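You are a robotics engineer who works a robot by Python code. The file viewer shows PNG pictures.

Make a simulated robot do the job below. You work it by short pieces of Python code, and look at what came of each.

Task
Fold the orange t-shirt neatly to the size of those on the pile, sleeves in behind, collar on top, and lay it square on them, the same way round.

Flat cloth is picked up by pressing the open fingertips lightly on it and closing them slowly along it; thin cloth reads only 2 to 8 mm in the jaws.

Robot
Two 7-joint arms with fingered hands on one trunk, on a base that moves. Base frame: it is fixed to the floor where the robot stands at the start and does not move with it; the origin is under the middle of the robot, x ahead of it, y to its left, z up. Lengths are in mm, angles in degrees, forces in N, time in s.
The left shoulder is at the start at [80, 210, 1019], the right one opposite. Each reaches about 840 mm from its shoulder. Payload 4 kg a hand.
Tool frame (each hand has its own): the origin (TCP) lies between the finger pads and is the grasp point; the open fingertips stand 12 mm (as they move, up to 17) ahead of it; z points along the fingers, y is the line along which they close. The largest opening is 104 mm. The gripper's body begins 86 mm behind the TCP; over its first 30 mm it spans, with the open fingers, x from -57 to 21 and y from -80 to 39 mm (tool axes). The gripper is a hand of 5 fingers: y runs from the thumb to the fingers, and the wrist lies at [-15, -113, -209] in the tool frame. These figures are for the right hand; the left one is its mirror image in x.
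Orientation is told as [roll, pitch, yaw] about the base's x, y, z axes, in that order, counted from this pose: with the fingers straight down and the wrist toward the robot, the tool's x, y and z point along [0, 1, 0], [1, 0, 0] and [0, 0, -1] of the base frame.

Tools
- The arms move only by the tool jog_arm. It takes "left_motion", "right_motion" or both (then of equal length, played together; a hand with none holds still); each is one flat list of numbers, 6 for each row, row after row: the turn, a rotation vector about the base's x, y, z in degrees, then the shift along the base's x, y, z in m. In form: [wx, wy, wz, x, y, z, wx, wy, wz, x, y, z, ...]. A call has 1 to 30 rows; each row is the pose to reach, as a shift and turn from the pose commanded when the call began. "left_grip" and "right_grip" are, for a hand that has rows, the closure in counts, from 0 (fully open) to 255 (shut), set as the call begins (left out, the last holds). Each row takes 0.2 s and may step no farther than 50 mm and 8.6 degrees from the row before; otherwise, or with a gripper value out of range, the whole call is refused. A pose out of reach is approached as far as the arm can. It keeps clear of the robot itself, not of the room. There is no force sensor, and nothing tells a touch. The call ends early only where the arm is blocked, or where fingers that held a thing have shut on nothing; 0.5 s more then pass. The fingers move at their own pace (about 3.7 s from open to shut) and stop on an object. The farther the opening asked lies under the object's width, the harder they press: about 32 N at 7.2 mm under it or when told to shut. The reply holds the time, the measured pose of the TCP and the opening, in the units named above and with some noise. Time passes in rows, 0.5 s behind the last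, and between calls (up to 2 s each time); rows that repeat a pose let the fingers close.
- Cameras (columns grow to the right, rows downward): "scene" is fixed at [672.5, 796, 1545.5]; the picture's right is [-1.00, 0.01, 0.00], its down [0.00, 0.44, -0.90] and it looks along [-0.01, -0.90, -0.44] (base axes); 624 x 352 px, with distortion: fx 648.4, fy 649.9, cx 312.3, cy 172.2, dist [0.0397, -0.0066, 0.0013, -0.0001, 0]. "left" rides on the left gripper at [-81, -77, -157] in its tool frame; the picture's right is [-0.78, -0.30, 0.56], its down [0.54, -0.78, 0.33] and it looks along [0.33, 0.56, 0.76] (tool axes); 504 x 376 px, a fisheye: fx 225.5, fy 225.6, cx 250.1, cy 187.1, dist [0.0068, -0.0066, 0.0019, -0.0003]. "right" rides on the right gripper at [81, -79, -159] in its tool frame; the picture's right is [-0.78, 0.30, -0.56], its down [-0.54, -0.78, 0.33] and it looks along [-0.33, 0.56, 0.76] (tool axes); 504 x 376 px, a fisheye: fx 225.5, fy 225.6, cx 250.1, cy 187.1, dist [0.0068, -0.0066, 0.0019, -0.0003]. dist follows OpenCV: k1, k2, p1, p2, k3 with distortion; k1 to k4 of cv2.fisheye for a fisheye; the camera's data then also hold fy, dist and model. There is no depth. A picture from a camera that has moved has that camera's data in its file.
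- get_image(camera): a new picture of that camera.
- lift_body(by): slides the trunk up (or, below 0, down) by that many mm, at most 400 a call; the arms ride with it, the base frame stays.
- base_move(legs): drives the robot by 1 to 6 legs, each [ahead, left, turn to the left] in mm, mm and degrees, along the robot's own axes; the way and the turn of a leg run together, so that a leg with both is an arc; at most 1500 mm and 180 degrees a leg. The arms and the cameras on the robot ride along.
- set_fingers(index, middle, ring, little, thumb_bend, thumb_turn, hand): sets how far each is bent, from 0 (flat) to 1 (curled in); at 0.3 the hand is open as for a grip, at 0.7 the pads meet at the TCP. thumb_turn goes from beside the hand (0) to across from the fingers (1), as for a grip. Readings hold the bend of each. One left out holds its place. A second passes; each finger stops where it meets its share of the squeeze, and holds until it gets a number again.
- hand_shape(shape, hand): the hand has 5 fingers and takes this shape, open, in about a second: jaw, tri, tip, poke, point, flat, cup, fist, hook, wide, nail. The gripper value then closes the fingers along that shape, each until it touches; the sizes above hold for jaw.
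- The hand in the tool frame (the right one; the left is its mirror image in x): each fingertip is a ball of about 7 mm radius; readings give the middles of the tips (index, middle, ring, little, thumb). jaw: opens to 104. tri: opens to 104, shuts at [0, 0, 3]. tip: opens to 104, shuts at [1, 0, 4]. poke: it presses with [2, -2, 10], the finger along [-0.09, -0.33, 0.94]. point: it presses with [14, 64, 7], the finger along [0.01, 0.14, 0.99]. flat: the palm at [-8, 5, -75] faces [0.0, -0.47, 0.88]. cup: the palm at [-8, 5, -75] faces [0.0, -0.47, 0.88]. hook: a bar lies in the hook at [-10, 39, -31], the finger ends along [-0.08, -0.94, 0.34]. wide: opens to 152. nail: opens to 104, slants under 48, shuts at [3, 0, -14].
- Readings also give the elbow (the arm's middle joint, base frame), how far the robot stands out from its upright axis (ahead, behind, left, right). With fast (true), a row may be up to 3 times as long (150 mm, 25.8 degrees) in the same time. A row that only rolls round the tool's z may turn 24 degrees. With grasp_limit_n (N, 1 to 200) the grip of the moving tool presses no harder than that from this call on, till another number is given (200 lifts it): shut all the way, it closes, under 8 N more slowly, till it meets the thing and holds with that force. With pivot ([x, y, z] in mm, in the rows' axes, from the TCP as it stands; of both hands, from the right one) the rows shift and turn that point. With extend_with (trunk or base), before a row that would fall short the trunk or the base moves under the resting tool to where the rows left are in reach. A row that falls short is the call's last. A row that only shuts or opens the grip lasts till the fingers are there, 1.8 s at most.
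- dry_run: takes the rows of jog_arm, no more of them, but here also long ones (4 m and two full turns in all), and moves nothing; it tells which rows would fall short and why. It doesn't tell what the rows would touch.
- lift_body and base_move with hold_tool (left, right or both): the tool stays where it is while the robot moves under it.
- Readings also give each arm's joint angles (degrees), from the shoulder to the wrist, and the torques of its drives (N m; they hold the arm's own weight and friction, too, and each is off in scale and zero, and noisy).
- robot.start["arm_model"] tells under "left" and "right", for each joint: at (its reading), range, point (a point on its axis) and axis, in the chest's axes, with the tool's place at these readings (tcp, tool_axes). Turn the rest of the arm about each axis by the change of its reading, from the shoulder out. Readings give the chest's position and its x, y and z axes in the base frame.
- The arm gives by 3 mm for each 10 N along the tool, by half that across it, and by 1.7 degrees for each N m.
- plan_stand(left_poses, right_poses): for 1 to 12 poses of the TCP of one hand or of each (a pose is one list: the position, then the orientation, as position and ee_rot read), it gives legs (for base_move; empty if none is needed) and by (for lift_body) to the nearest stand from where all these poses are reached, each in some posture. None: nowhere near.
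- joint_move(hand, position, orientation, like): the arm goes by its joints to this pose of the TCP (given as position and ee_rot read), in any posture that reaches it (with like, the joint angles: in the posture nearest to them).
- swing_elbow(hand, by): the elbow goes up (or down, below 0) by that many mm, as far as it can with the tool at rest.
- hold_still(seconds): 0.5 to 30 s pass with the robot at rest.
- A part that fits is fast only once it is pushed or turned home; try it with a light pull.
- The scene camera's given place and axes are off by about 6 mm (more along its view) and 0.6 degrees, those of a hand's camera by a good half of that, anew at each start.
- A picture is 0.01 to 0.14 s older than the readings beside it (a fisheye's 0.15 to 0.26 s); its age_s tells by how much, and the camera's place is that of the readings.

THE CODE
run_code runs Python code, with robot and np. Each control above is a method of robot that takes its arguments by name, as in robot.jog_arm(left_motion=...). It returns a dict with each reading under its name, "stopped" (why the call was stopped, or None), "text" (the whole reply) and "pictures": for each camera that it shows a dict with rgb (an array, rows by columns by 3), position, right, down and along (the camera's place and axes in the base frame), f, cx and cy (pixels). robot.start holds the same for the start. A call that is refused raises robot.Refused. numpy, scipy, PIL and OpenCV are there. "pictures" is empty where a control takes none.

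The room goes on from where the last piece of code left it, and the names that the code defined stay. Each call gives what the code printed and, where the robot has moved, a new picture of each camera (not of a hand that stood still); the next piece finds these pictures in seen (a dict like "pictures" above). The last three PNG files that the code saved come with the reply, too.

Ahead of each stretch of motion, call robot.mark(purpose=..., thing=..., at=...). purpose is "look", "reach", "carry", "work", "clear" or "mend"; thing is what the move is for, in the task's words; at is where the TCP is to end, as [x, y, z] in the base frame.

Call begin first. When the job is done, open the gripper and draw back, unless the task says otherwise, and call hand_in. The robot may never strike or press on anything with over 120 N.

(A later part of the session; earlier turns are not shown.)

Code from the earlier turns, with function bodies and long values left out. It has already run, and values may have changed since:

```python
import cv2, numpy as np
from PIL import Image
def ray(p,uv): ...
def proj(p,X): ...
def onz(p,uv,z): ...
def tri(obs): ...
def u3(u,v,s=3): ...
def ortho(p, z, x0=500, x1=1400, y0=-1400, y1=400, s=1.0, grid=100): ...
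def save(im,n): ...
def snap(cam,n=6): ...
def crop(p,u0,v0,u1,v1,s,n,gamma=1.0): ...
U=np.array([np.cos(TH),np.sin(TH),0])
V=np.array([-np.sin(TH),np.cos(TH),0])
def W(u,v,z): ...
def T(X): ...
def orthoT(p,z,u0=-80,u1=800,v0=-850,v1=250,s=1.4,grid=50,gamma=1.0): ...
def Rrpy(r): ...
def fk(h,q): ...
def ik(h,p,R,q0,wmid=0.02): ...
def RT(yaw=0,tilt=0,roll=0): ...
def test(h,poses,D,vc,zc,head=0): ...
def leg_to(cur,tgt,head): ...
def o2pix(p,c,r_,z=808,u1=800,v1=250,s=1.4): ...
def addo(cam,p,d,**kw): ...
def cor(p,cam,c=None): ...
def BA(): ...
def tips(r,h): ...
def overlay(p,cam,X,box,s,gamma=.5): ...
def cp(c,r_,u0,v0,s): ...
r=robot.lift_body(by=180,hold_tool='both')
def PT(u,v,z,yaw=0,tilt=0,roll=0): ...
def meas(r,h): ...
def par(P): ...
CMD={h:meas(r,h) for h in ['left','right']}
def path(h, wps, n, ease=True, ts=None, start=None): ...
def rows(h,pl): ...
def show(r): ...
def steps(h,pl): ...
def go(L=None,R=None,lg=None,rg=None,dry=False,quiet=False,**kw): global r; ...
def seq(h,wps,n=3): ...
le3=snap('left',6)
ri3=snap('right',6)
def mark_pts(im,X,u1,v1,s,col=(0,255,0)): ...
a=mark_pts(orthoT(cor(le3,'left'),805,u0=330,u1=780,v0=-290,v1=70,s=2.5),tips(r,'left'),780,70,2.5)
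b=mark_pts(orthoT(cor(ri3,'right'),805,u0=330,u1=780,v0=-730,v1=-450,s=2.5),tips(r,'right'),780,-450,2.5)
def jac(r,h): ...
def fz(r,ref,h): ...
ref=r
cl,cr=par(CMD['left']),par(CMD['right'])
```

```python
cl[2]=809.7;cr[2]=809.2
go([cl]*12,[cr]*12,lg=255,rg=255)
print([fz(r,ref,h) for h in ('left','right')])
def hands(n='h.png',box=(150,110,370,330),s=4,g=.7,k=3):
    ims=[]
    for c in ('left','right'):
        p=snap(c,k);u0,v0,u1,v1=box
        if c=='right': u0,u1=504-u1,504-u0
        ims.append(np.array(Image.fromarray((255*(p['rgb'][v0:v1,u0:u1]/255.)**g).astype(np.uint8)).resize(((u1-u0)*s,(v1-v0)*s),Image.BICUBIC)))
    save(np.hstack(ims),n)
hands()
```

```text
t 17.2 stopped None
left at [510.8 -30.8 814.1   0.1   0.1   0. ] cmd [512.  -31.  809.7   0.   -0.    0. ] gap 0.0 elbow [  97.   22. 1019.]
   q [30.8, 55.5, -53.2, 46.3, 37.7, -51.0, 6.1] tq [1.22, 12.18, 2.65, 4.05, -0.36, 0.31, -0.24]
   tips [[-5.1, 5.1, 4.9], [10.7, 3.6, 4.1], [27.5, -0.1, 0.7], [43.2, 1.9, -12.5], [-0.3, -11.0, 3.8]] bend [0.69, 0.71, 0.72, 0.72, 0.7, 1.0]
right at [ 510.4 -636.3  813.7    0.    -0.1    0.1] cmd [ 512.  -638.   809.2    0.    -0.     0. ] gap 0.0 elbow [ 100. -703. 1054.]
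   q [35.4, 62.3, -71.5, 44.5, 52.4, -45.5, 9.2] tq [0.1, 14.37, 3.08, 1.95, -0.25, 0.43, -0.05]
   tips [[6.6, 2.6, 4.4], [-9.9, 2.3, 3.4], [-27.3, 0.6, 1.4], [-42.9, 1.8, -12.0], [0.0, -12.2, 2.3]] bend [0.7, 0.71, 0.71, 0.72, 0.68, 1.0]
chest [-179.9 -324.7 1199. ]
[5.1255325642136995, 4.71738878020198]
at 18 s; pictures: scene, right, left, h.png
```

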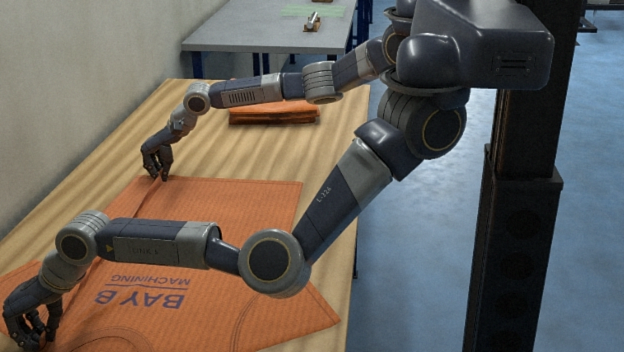

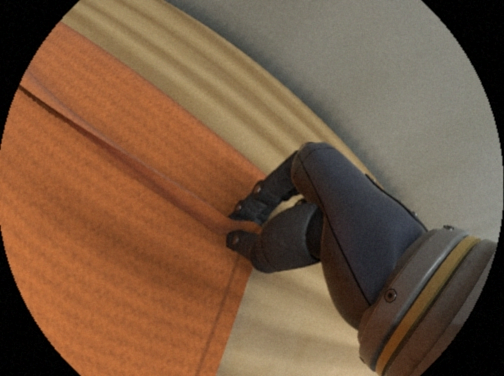

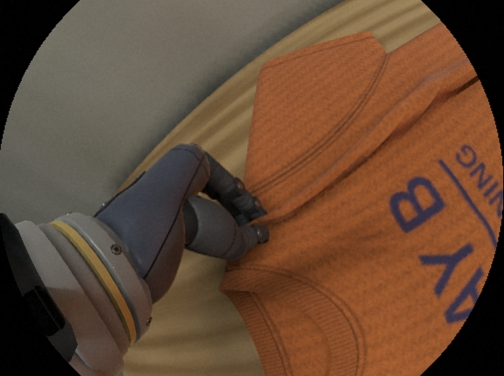

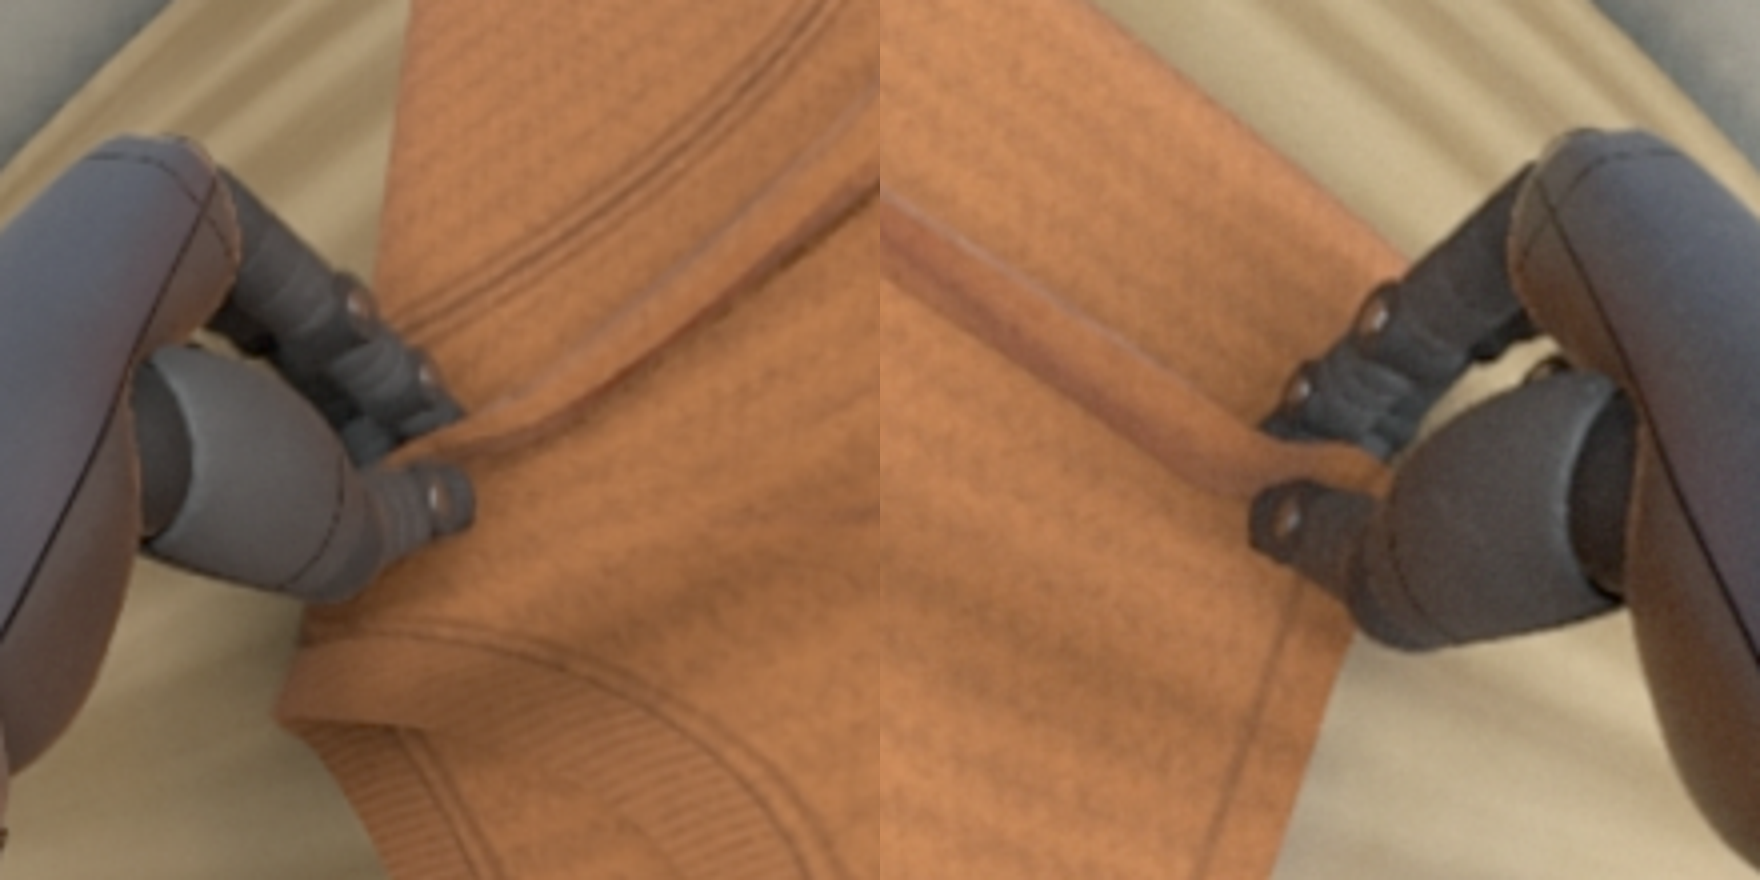

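```python
robot.mark(purpose='work',thing='orange t-shirt',at=W(610,-30,1350).tolist())
go(path('left',[(512,-31,840,0,1),(525,-30,940,0,12)],8),path('right',[(512,-638,840,0,1),(525,-639,940,0,12)],8));
```

```text
t 19.9 stopped None
left at [523.6 -29.  941.    0.1  11.7   0. ] cmd [525. -30. 940.  -0.  12.  -0.] gap 0.0 elbow [  87.   48. 1031.]
   q [37.3, 58.6, -51.2, 65.1, 34.7, -57.2, 11.5] tq [0.77, 15.05, 5.11, 5.78, -0.27, 0.83, -0.12]
   tips [[-7.2, 5.4, 4.7], [12.0, 4.1, 4.7], [27.5, -0.1, 0.7], [43.2, 1.9, -12.5], [-1.7, -10.0, 4.1]] bend [0.68, 0.7, 0.72, 0.72, 0.7, 1.0]
right at [ 524.  -637.5  941.4   -0.    11.8    0.1] cmd [ 525. -639.  940.   -0.   12.   -0.] gap 0.0 elbow [  82. -739. 1077.]
   q [43.8, 67.4, -68.8, 63.6, 47.0, -49.9, 17.6] tq [0.63, 16.57, 5.43, 2.66, -0.51, 0.73, -0.01]
   tips [[5.0, 4.8, 5.3], [-7.8, 3.3, 3.9], [-27.3, 0.6, 1.4], [-42.9, 1.8, -12.0], [1.2, -9.8, 2.7]] bend [0.69, 0.71, 0.71, 0.72, 0.69, 1.0]
chest [-178.2 -324.6 1198.4]
at 20 s; pictures: scene, right, left
```

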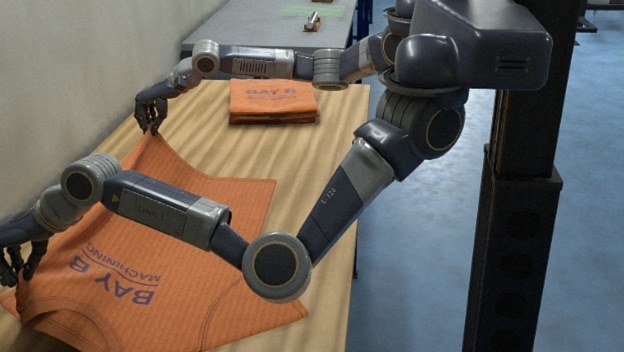

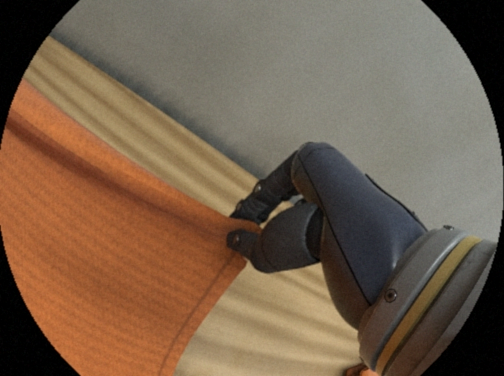

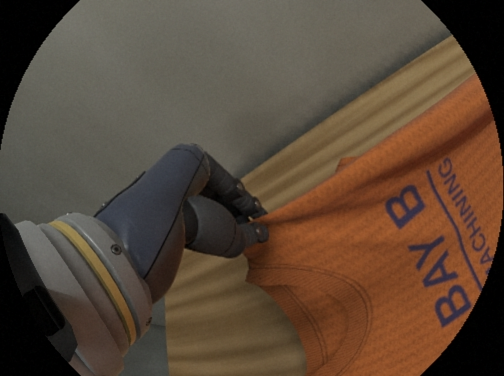

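```python
s_=snap('scene',4);crop(s_,0,80,340,352,5,'a.png',.8)
hands(box=(100,60,504,376),s=2)
def lay(v,dv=0,yaw=0): return [(560,v,1120,0,28),(610,v,1350,0,48),(480,v,1200,0,45),(360,v,1080,yaw*.3,42),(230,v,950,yaw*.7,38),(100,v,825,yaw,32)]
go(seq('left',lay(-30),5),seq('right',lay(-639),5),dry=True)
```

```text
[(np.float64(47.0744091837593), np.float64(4.000000000000011)), (np.float64(47.0744091837593), np.float64(4.000000000000011))]
every row is in reach
left fingertips at the last pose, as now bent (base frame): [[724.0, -48.0, 825.0], [725.0, -30.0, 824.0], [721.0, -13.0, 825.0], [718.0, 3.0, 838.0], [711.0, -40.0, 818.0]]
right fingertips at the last pose, as now bent (base frame): [[655.0, -639.0, 825.0], [652.0, -653.0, 825.0], [645.0, -672.0, 826.0], [638.0, -687.0, 838.0], [641.0, -643.0, 819.0]]
at 20 s; pictures: scene, a.png, h.png
```

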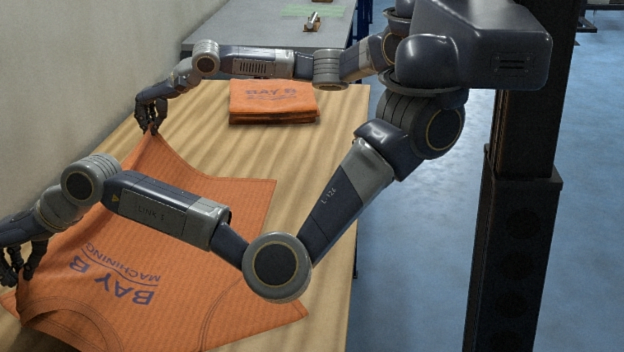

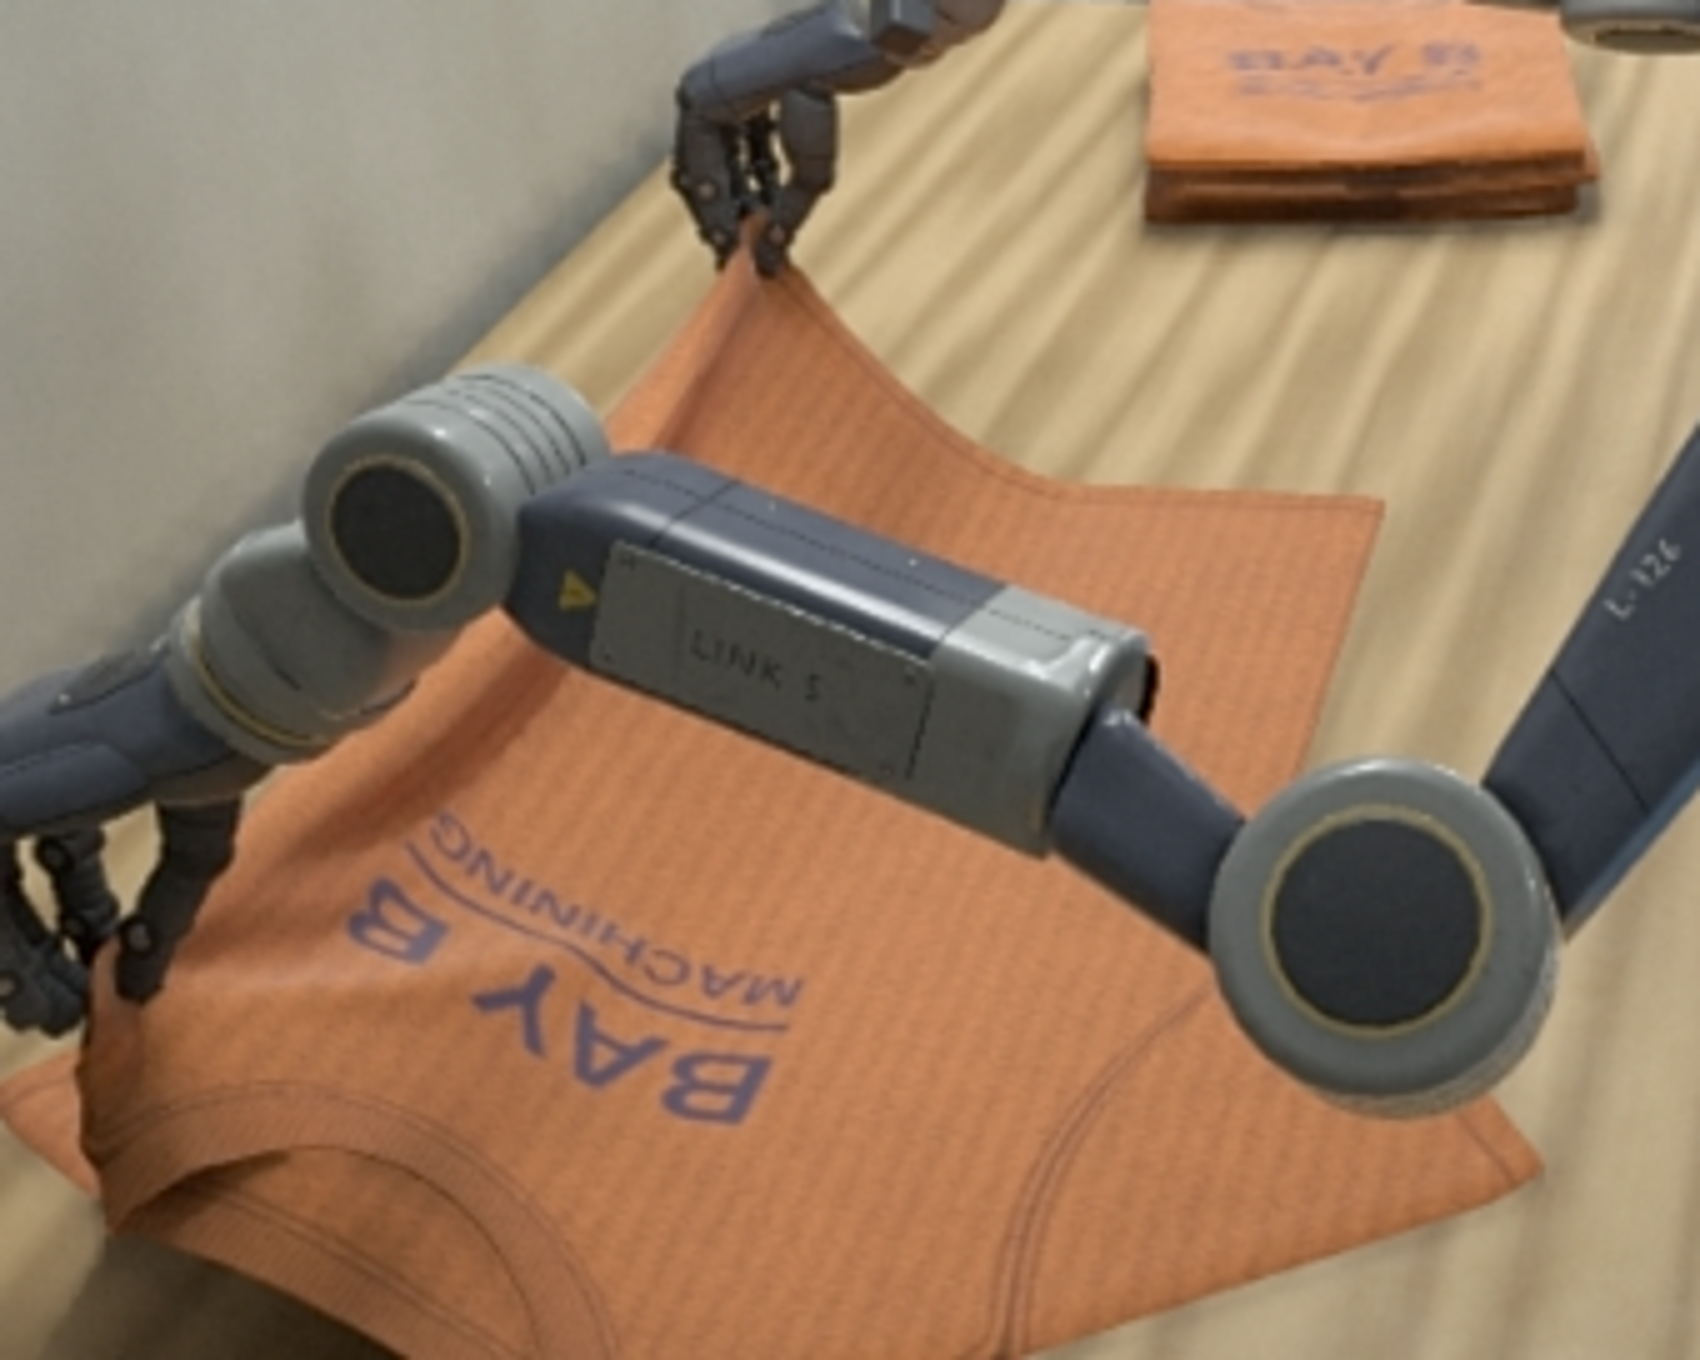

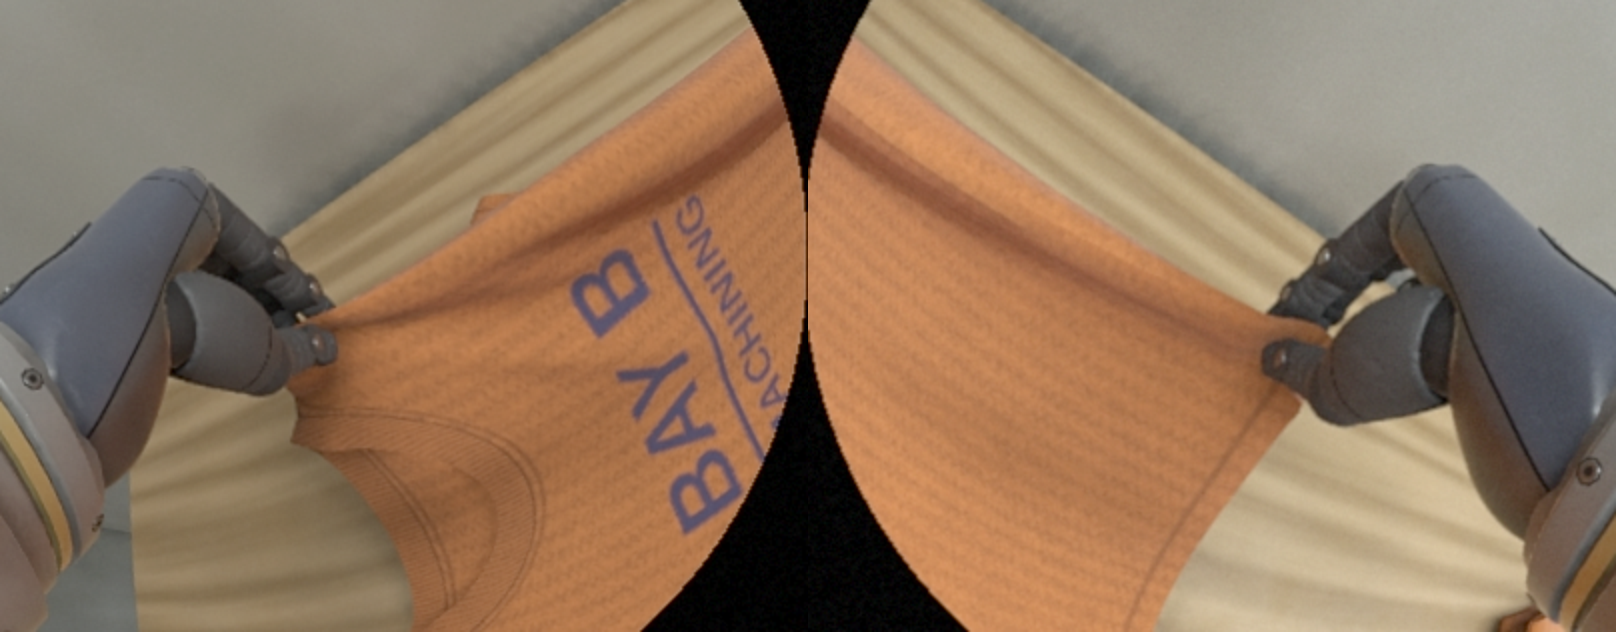

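```python
go(path('left',[(565,-26,1130,0,28),(615,-25,1360,0,48)],16),path('right',[(565,-643,1130,0,28),(615,-644,1360,0,48)],16));
```

```text
t 24.0 stopped None
left at [ 614.7  -24.9 1360.6   -0.    47.9   -0.1] cmd [ 615.  -25. 1360.    0.   48.   -0.] gap 0.0 elbow [ 159.   33. 1216.]
   q [27.1, 96.3, -36.9, 45.4, 41.7, -45.4, 7.4] tq [2.26, 17.23, 4.41, 4.29, -0.54, 1.21, -0.05]
   tips [[-7.0, 5.6, 4.6], [12.0, 4.1, 4.7], [27.5, -0.1, 0.7], [43.2, 1.9, -12.5], [-1.2, -8.2, 4.2]] bend [0.66, 0.7, 0.72, 0.72, 0.7, 1.0]
right at [ 615.  -642.4 1361.6   -0.2   47.9    0.2] cmd [ 615. -644. 1360.    0.   48.   -0.] gap 0.0 elbow [ 139. -708. 1244.]
   q [32.5, 101.0, -50.8, 43.4, 55.3, -39.9, 10.0] tq [0.92, 18.98, 4.46, 1.72, -0.67, 1.02, -0.05]
   tips [[5.0, 4.8, 5.3], [-8.2, 4.1, 4.0], [-27.3, 0.6, 1.4], [-42.9, 1.8, -12.0], [0.4, -9.0, 2.2]] bend [0.68, 0.71, 0.71, 0.72, 0.69, 1.0]
chest [-177.5 -324.7 1199.1]
at 24 s; pictures: scene, right, left
```

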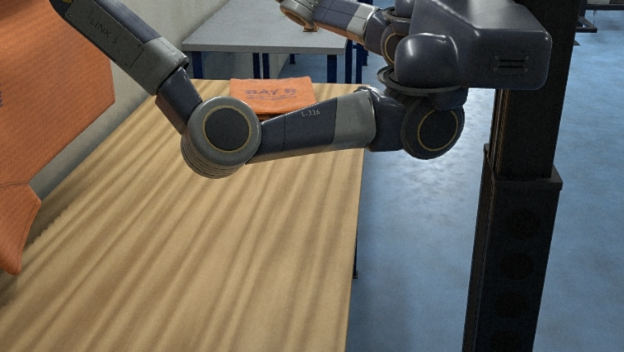

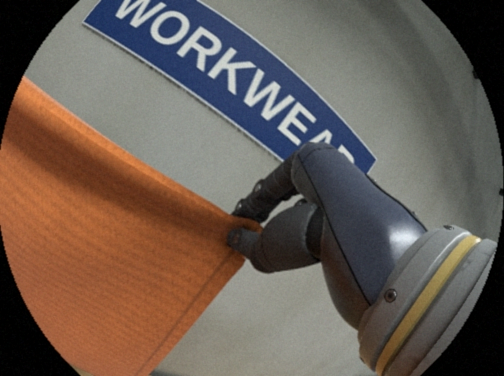

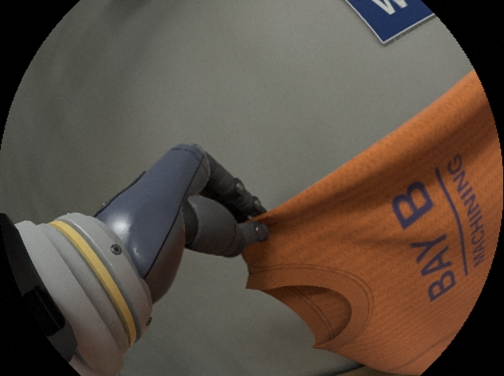

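```python
def onv(p,uv,v):
    d=ray(p,uv);t=(v-T(p['position'])[1])/(d@V);return T(p['position']+d*t[:,None])
def onu(p,uv,u):
    d=ray(p,uv);t=(u-T(p['position'])[0])/(d@U);return T(p['position']+d*t[:,None])
s_=snap('scene',3);crop(s_,0,0,200,352,4,'a.png',.8)
sC=cor(s_,'scene')
print('tip',onv(sC,(19,275),-132),'low',onv(sC,(42,203),-265),'hem',onv(sC,(114,101),-660))
```

```text
tip [[ 601.  -132.   856.7]] low [[ 610.8 -265.   932.3]] hem [[ 613.1 -660.  1001.7]]
at 26 s; pictures: a.png
```

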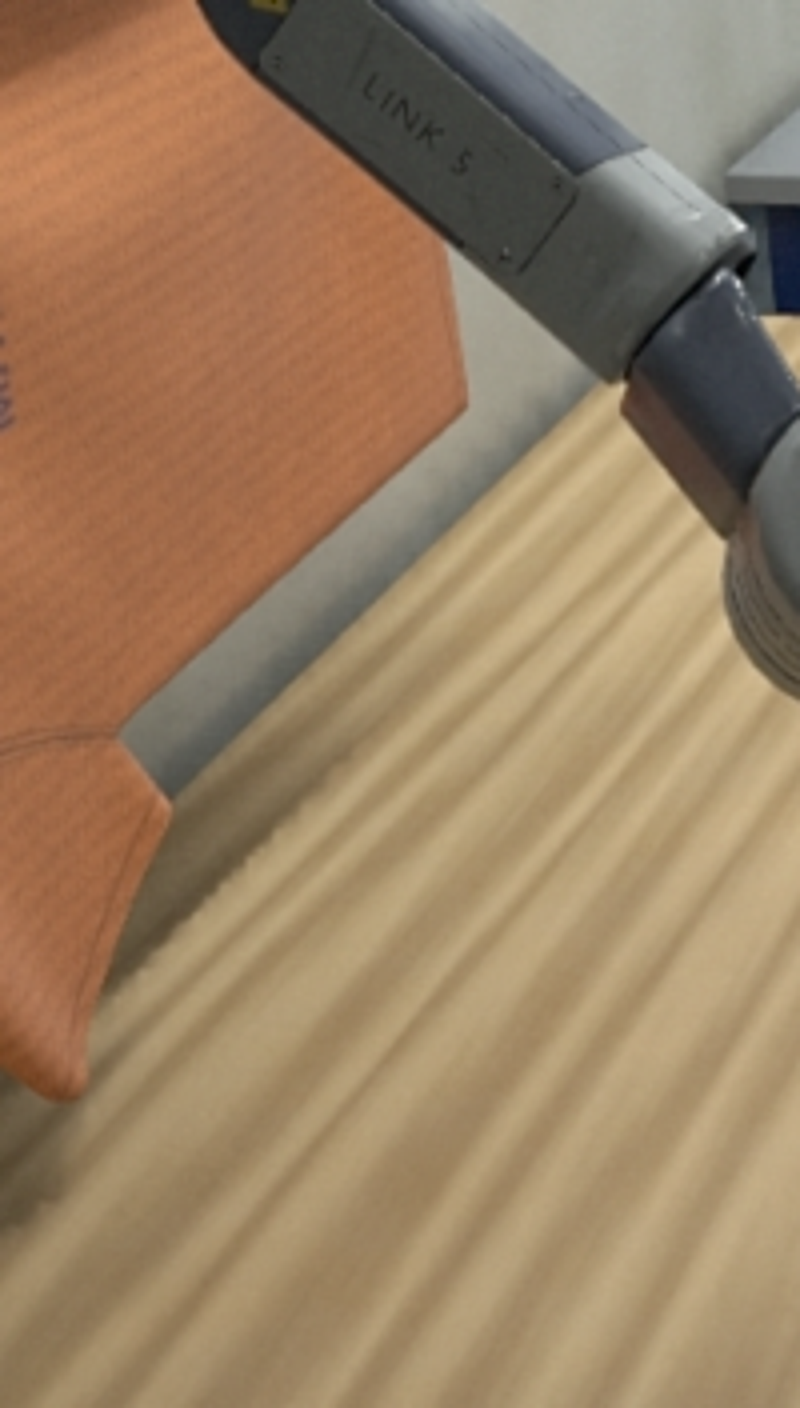

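```python
def lay(v,yaw=0,te=35): return [(595,v,1312,0,47),(530,v,1270,0,46),(335,v,1075,0,42),(140,v,880,yaw,te+1),(80,v,824,yaw,te)]
for te in (35,28):
    L=path('left',lay(-25,0,te),26);R=path('right',lay(-644,0,te),26)
    L+=[(60,-25,830,0,te),(30,-25,850,0,te-5),(30,-25,900,0,te-15)];R+=[(60,-644,830,0,te),(30,-644,850,0,te-5),(30,-644,900,0,te-15)]
    go(L,R,dry=True)
```

```text
[(np.float64(50.0), np.float64(9.999999999999998)), (np.float64(50.0), np.float64(9.999999999999998))]
left hand would fall short: row 28, 29 (row 28: the arm would meet the robot's body; short by 5.0 mm and 1.0 degrees; another posture of the arm reaches the last pose; with extend_with the robot looks for a place from which the rows are in reach)
left fingertips at the last pose, as now bent (base frame): [[655.0, -35.0, 899.0], [655.0, -17.0, 898.0], [652.0, 0.0, 900.0], [651.0, 16.0, 913.0], [641.0, -27.0, 894.0]]
right fingertips at the last pose, as now bent (base frame): [[585.0, -636.0, 899.0], [582.0, -650.0, 899.0], [575.0, -668.0, 901.0], [571.0, -684.0, 914.0], [570.0, -640.0, 896.0]]
[(np.float64(50.0), np.float64(10.000000000000002)), (np.float64(50.0), np.float64(10.000000000000002))]
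left hand would fall short: row 29 (row 29: the arm would meet the robot's body; short by 49.0 mm and 10.0 degrees; another posture of the arm reaches the last pose; with extend_with the robot looks for a place from which the rows are in reach)
left fingertips at the last pose, as now bent (base frame): [[655.0, -35.0, 898.0], [655.0, -17.0, 897.0], [652.0, 0.0, 900.0], [653.0, 16.0, 913.0], [641.0, -27.0, 895.0]]
right fingertips at the last pose, as now bent (base frame): [[584.0, -636.0, 898.0], [582.0, -650.0, 899.0], [575.0, -668.0, 901.0], [572.0, -684.0, 914.0], [570.0, -640.0, 897.0]]
at 26 s; pictures: scene
```

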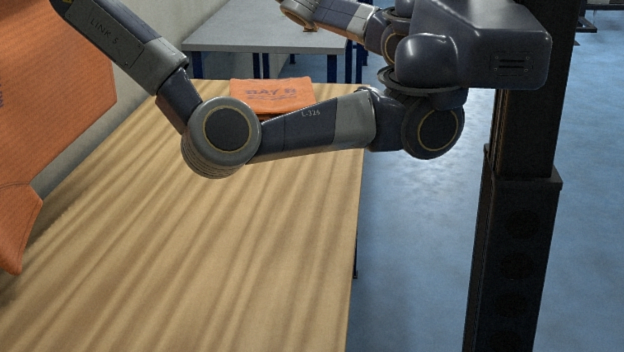

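```python
robot.mark(purpose='work',thing='orange t-shirt',at=W(92,-25,824).tolist())
def lay(v): return [(606,v,1315,0,47),(542,v,1272,0,46),(345,v,1075,0,42)]
go(path('left',lay(-25),16),path('right',lay(-644),16));
```

```text
t 29.1 stopped None
left at [ 343.8  -24.4 1076.    -0.3   42.1    0.2] cmd [ 345.  -25. 1075.   -0.   42.    0.] gap 0.0 elbow [-78.  17. 930.]
   q [73.1, 28.5, -55.1, 123.8, 29.0, -56.7, 3.4] tq [0.48, 6.93, 4.16, 4.49, -0.29, 1.02, -0.07]
   tips [[-7.0, 5.6, 4.6], [12.0, 4.1, 4.7], [27.5, -0.1, 0.7], [43.2, 1.9, -12.5], [-1.2, -8.2, 4.2]] bend [0.66, 0.7, 0.72, 0.72, 0.7, 1.0]
right at [ 343.7 -642.5 1076.8    0.2   42.    -0.1] cmd [ 345. -644. 1075.   -0.   42.    0.] gap 0.0 elbow [-115. -752.  991.]
   q [88.1, 47.2, -75.1, 122.1, 30.8, -45.8, 21.7] tq [-0.03, 9.16, 5.32, 2.2, -0.77, 0.81, -0.11]
   tips [[5.0, 4.8, 5.3], [-8.2, 4.1, 4.0], [-27.3, 0.6, 1.4], [-42.9, 1.8, -12.0], [0.4, -9.0, 2.2]] bend [0.68, 0.71, 0.71, 0.72, 0.69, 1.0]
chest [-180.2 -324.8 1198.7]
at 29 s; pictures: scene, right, left
```

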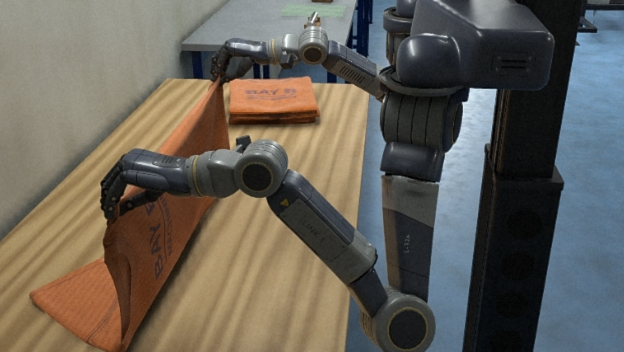

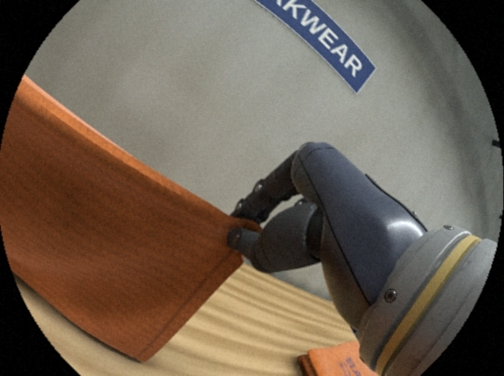

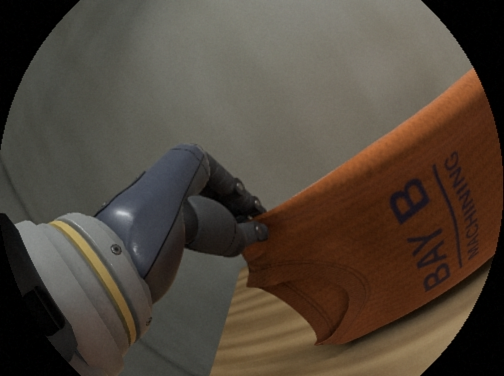

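```python
s_=snap('scene',4);crop(s_,0,40,280,352,4,'a.png',.7)
sC=cor(s_,'scene');print(T(onz(sC,(30,294),804)))
hands(box=(100,60,504,376),s=2,g=.5)
def lay(v,te=35): return [(280,v,1025,0,40),(150,v,890,0,te+1),(92,v,826,0,te)]
L=path('left',lay(-25),14);R=path('right',lay(-644),14)
L+=[(75,-25,832,0,35),(50,-25,850,0,32),(50,-25,880,0,25),(80,-25,920,0,18)];R+=[(75,-644,832,0,35),(50,-644,850,0,32),(50,-644,880,0,25),(80,-644,920,0,18)]
go(L,R,dry=True)
```

```text
[[ 598.3 -146.6  804. ]]
[(np.float64(49.99999999999998), np.float64(6.999999999999999)), (np.float64(49.99999999999998), np.float64(6.999999999999999))]
every row is in reach
left fingertips at the last pose, as now bent (base frame): [[705.0, -41.0, 918.0], [705.0, -22.0, 918.0], [702.0, -6.0, 920.0], [701.0, 10.0, 933.0], [691.0, -33.0, 915.0]]
right fingertips at the last pose, as now bent (base frame): [[634.0, -642.0, 918.0], [631.0, -656.0, 919.0], [625.0, -674.0, 921.0], [621.0, -690.0, 934.0], [620.0, -645.0, 916.0]]
at 30 s; pictures: scene, a.png, h.png
```

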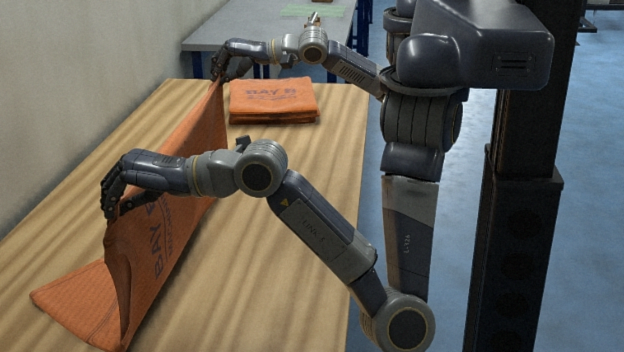

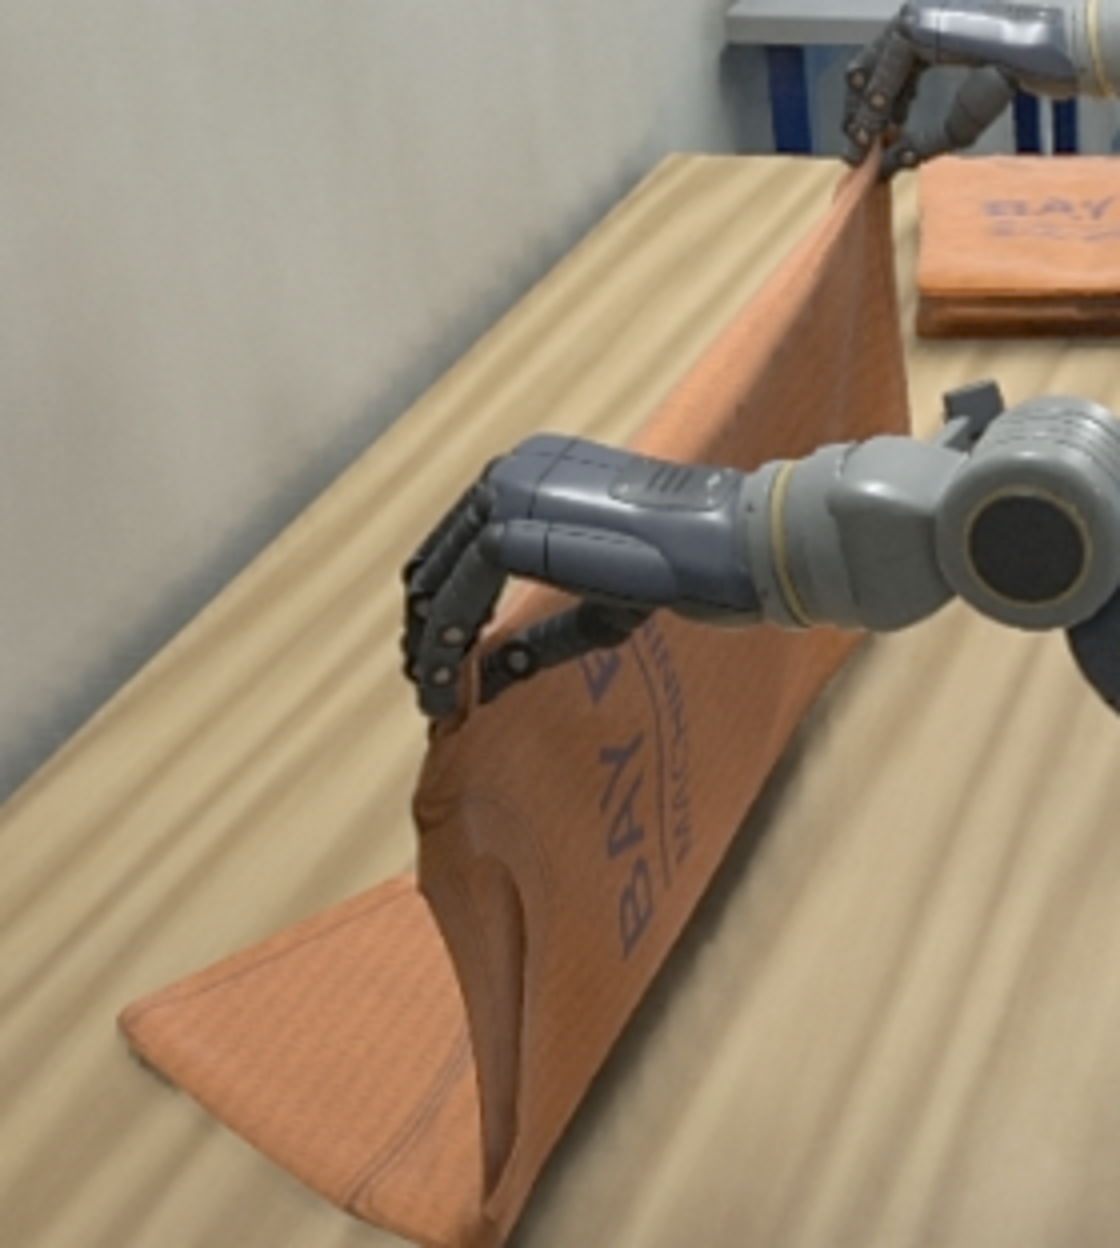

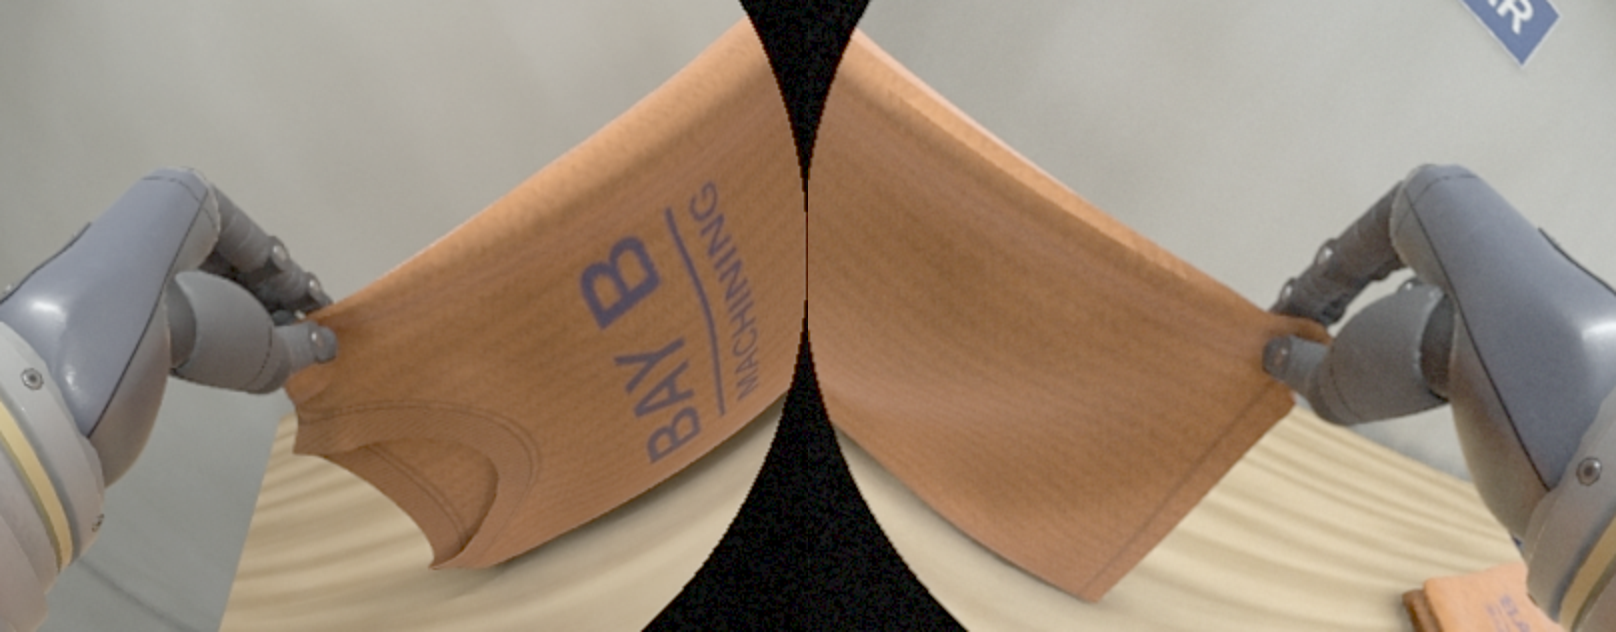

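```python
def lay(v,te=35): return [(275,v,1022,0,40),(150,v,890,0,te+1),(90,v,826,0,te)]
go(path('left',lay(-26),16),path('right',lay(-643),16));
```

```text
t 36.7 stopped None
left at [ 88.7 -25.  827.5   0.2  35.   -0.1] cmd [ 90. -26. 826.   0.  35.  -0.] gap 0.0 elbow [-351. -177. 1042.]
   q [12.0, -55.1, 26.1, 115.6, 116.6, -35.7, -107.3] tq [1.3, -4.46, 2.13, 6.61, 1.08, -0.15, -0.15]
   tips [[-7.0, 5.6, 4.6], [12.0, 4.1, 4.7], [27.5, -0.1, 0.7], [43.2, 1.9, -12.5], [-1.2, -8.2, 4.2]] bend [0.66, 0.7, 0.72, 0.72, 0.7, 1.0]
right at [  88.4 -641.7  827.4   -0.    35.3   -0.1] cmd [  90. -643.  826.    0.   35.   -0.] gap 0.0 elbow [-104. -357.  956.]
   q [88.9, -32.2, 5.8, 113.9, 75.0, -91.6, -99.2] tq [0.28, -1.05, 0.51, 5.02, 1.96, -0.02, -0.08]
   tips [[5.0, 4.8, 5.3], [-8.2, 4.1, 4.0], [-27.3, 0.6, 1.4], [-42.9, 1.8, -12.0], [0.4, -9.0, 2.2]] bend [0.68, 0.71, 0.71, 0.72, 0.69, 1.0]
chest [-181.9 -324.3 1198.9]
at 37 s; pictures: scene, right, left
```

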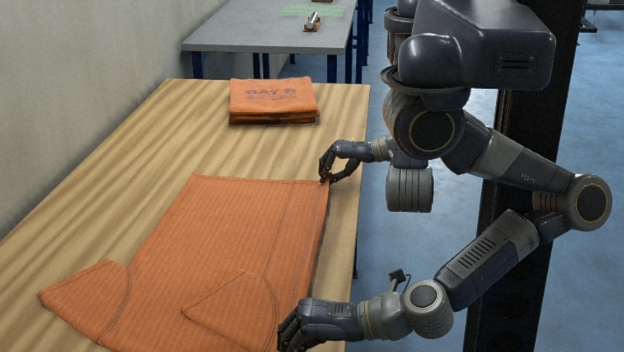

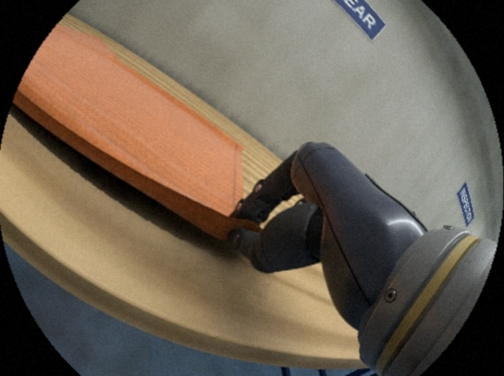

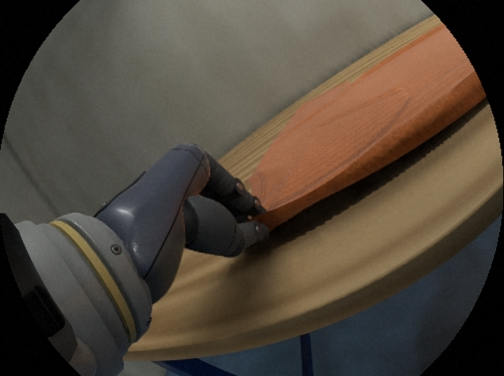

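```python
s_=snap('scene',6);save(orthoT(cor(s_,'scene'),804,u0=-30,u1=700,v0=-750,v1=100,s=1.8),'a.png')
def rel(v): return [(88,v,827,0,35),(80,v,829,0,35),(68,v,833,0,35),(55,v,842,0,33),(50,v,862,0,28),(65,v,892,0,22),(100,v,915,0,16)]
L=rel(-26)+path('left',[(300,-60,930,0,5),(530,-120,860,0,0)],14,start=rel(-26)[-1]+(0,))
R=rel(-643)+path('right',[(250,-640,920,0,5),(430,-636,850,0,0)],14,start=rel(-643)[-1]+(0,))
go(L,R,dry=True)
```

```text
[(np.float64(41.88078318274386), np.float64(6.000000000000002)), (np.float64(41.88078318274386), np.float64(6.000000000000002))]
every row is in reach
left fingertips at the last pose, as now bent (base frame): [[1140.0, -187.0, 856.0], [1140.0, -168.0, 856.0], [1137.0, -152.0, 860.0], [1141.0, -136.0, 873.0], [1125.0, -179.0, 857.0]]
right fingertips at the last pose, as now bent (base frame): [[982.0, -674.0, 847.0], [979.0, -688.0, 848.0], [973.0, -706.0, 851.0], [973.0, -722.0, 864.0], [967.0, -677.0, 849.0]]
at 37 s; pictures: scene, a.png
```

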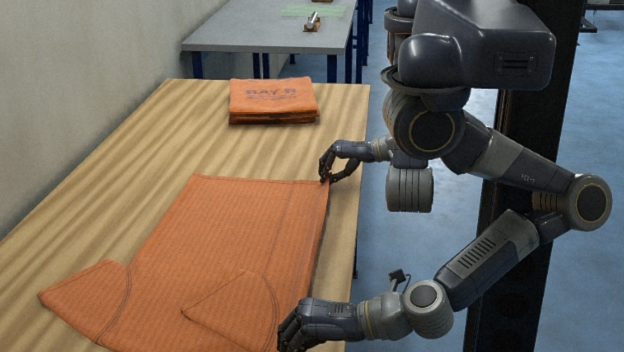

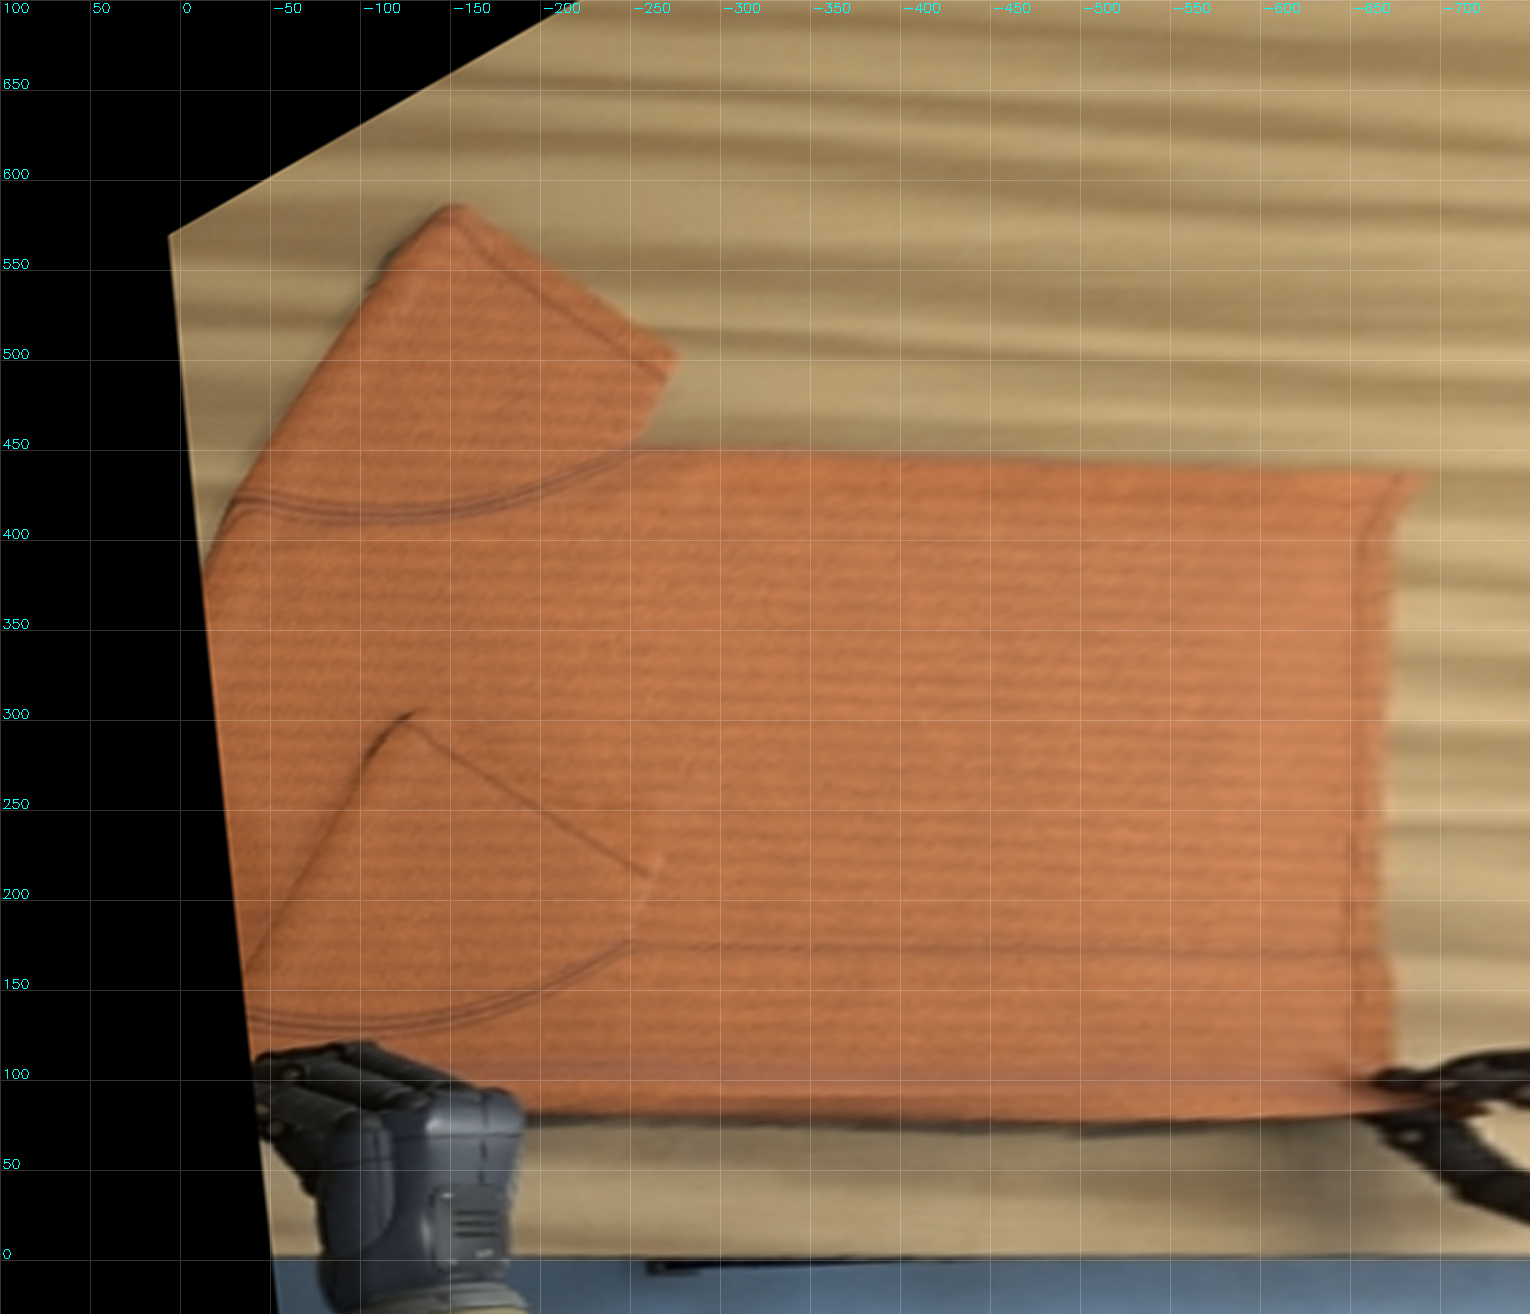

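```python
robot.mark(purpose='clear',thing='orange t-shirt',at=W(100,-26,915).tolist())
def rel(v): return [(90,v,827,0,35),(88,v,828,0,35),(83,v,829,0,35),(75,v,831,0,35),(65,v,835,0,34),(55,v,845,0,32),(50,v,865,0,27),(65,v,895,0,21),(100,v,920,0,15)]
go(rel(-26),rel(-643),lg=175,rg=175)
s_=snap('scene',6);save(orthoT(cor(s_,'scene'),804,u0=-30,u1=700,v0=-750,v1=100,s=1.8),'a.png')
```

```text
t 39.2 stopped None
left at [ 98.2 -24.4 922.2   0.1  14.8  -0. ] cmd [100. -26. 920.  -0.  15.  -0.] gap 34.2 elbow [-334. -111. 1008.]
   q [-4.5, -48.0, 48.2, 143.2, 56.2, -56.2, -26.9] tq [0.75, -4.58, 1.46, 6.05, 0.67, 0.81, -0.12]
   tips [[-5.6, 22.9, 2.7], [11.6, 22.8, 3.5], [27.4, 23.8, 0.0], [43.4, 26.0, -11.9], [-0.3, -23.7, 3.5]] bend [0.58, 0.58, 0.57, 0.58, 0.57, 1.0]
right at [  97.8 -641.5  922.    -0.    14.9   -0.2] cmd [ 100. -643.  920.   -0.   15.   -0.] gap 33.9 elbow [-137. -420.  923.]
   q [73.3, -19.5, -0.3, 140.7, 49.2, -97.1, -55.7] tq [0.5, -0.23, 0.3, 3.54, 1.48, 0.5, -0.05]
   tips [[6.0, 23.5, 3.5], [-10.9, 23.9, 3.9], [-27.7, 25.2, 0.0], [-42.9, 27.0, -12.4], [0.2, -23.5, 3.2]] bend [0.57, 0.57, 0.58, 0.58, 0.58, 1.0]
chest [-182.4 -324.2 1198.6]
at 39 s; pictures: scene, right, left, a.png
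```

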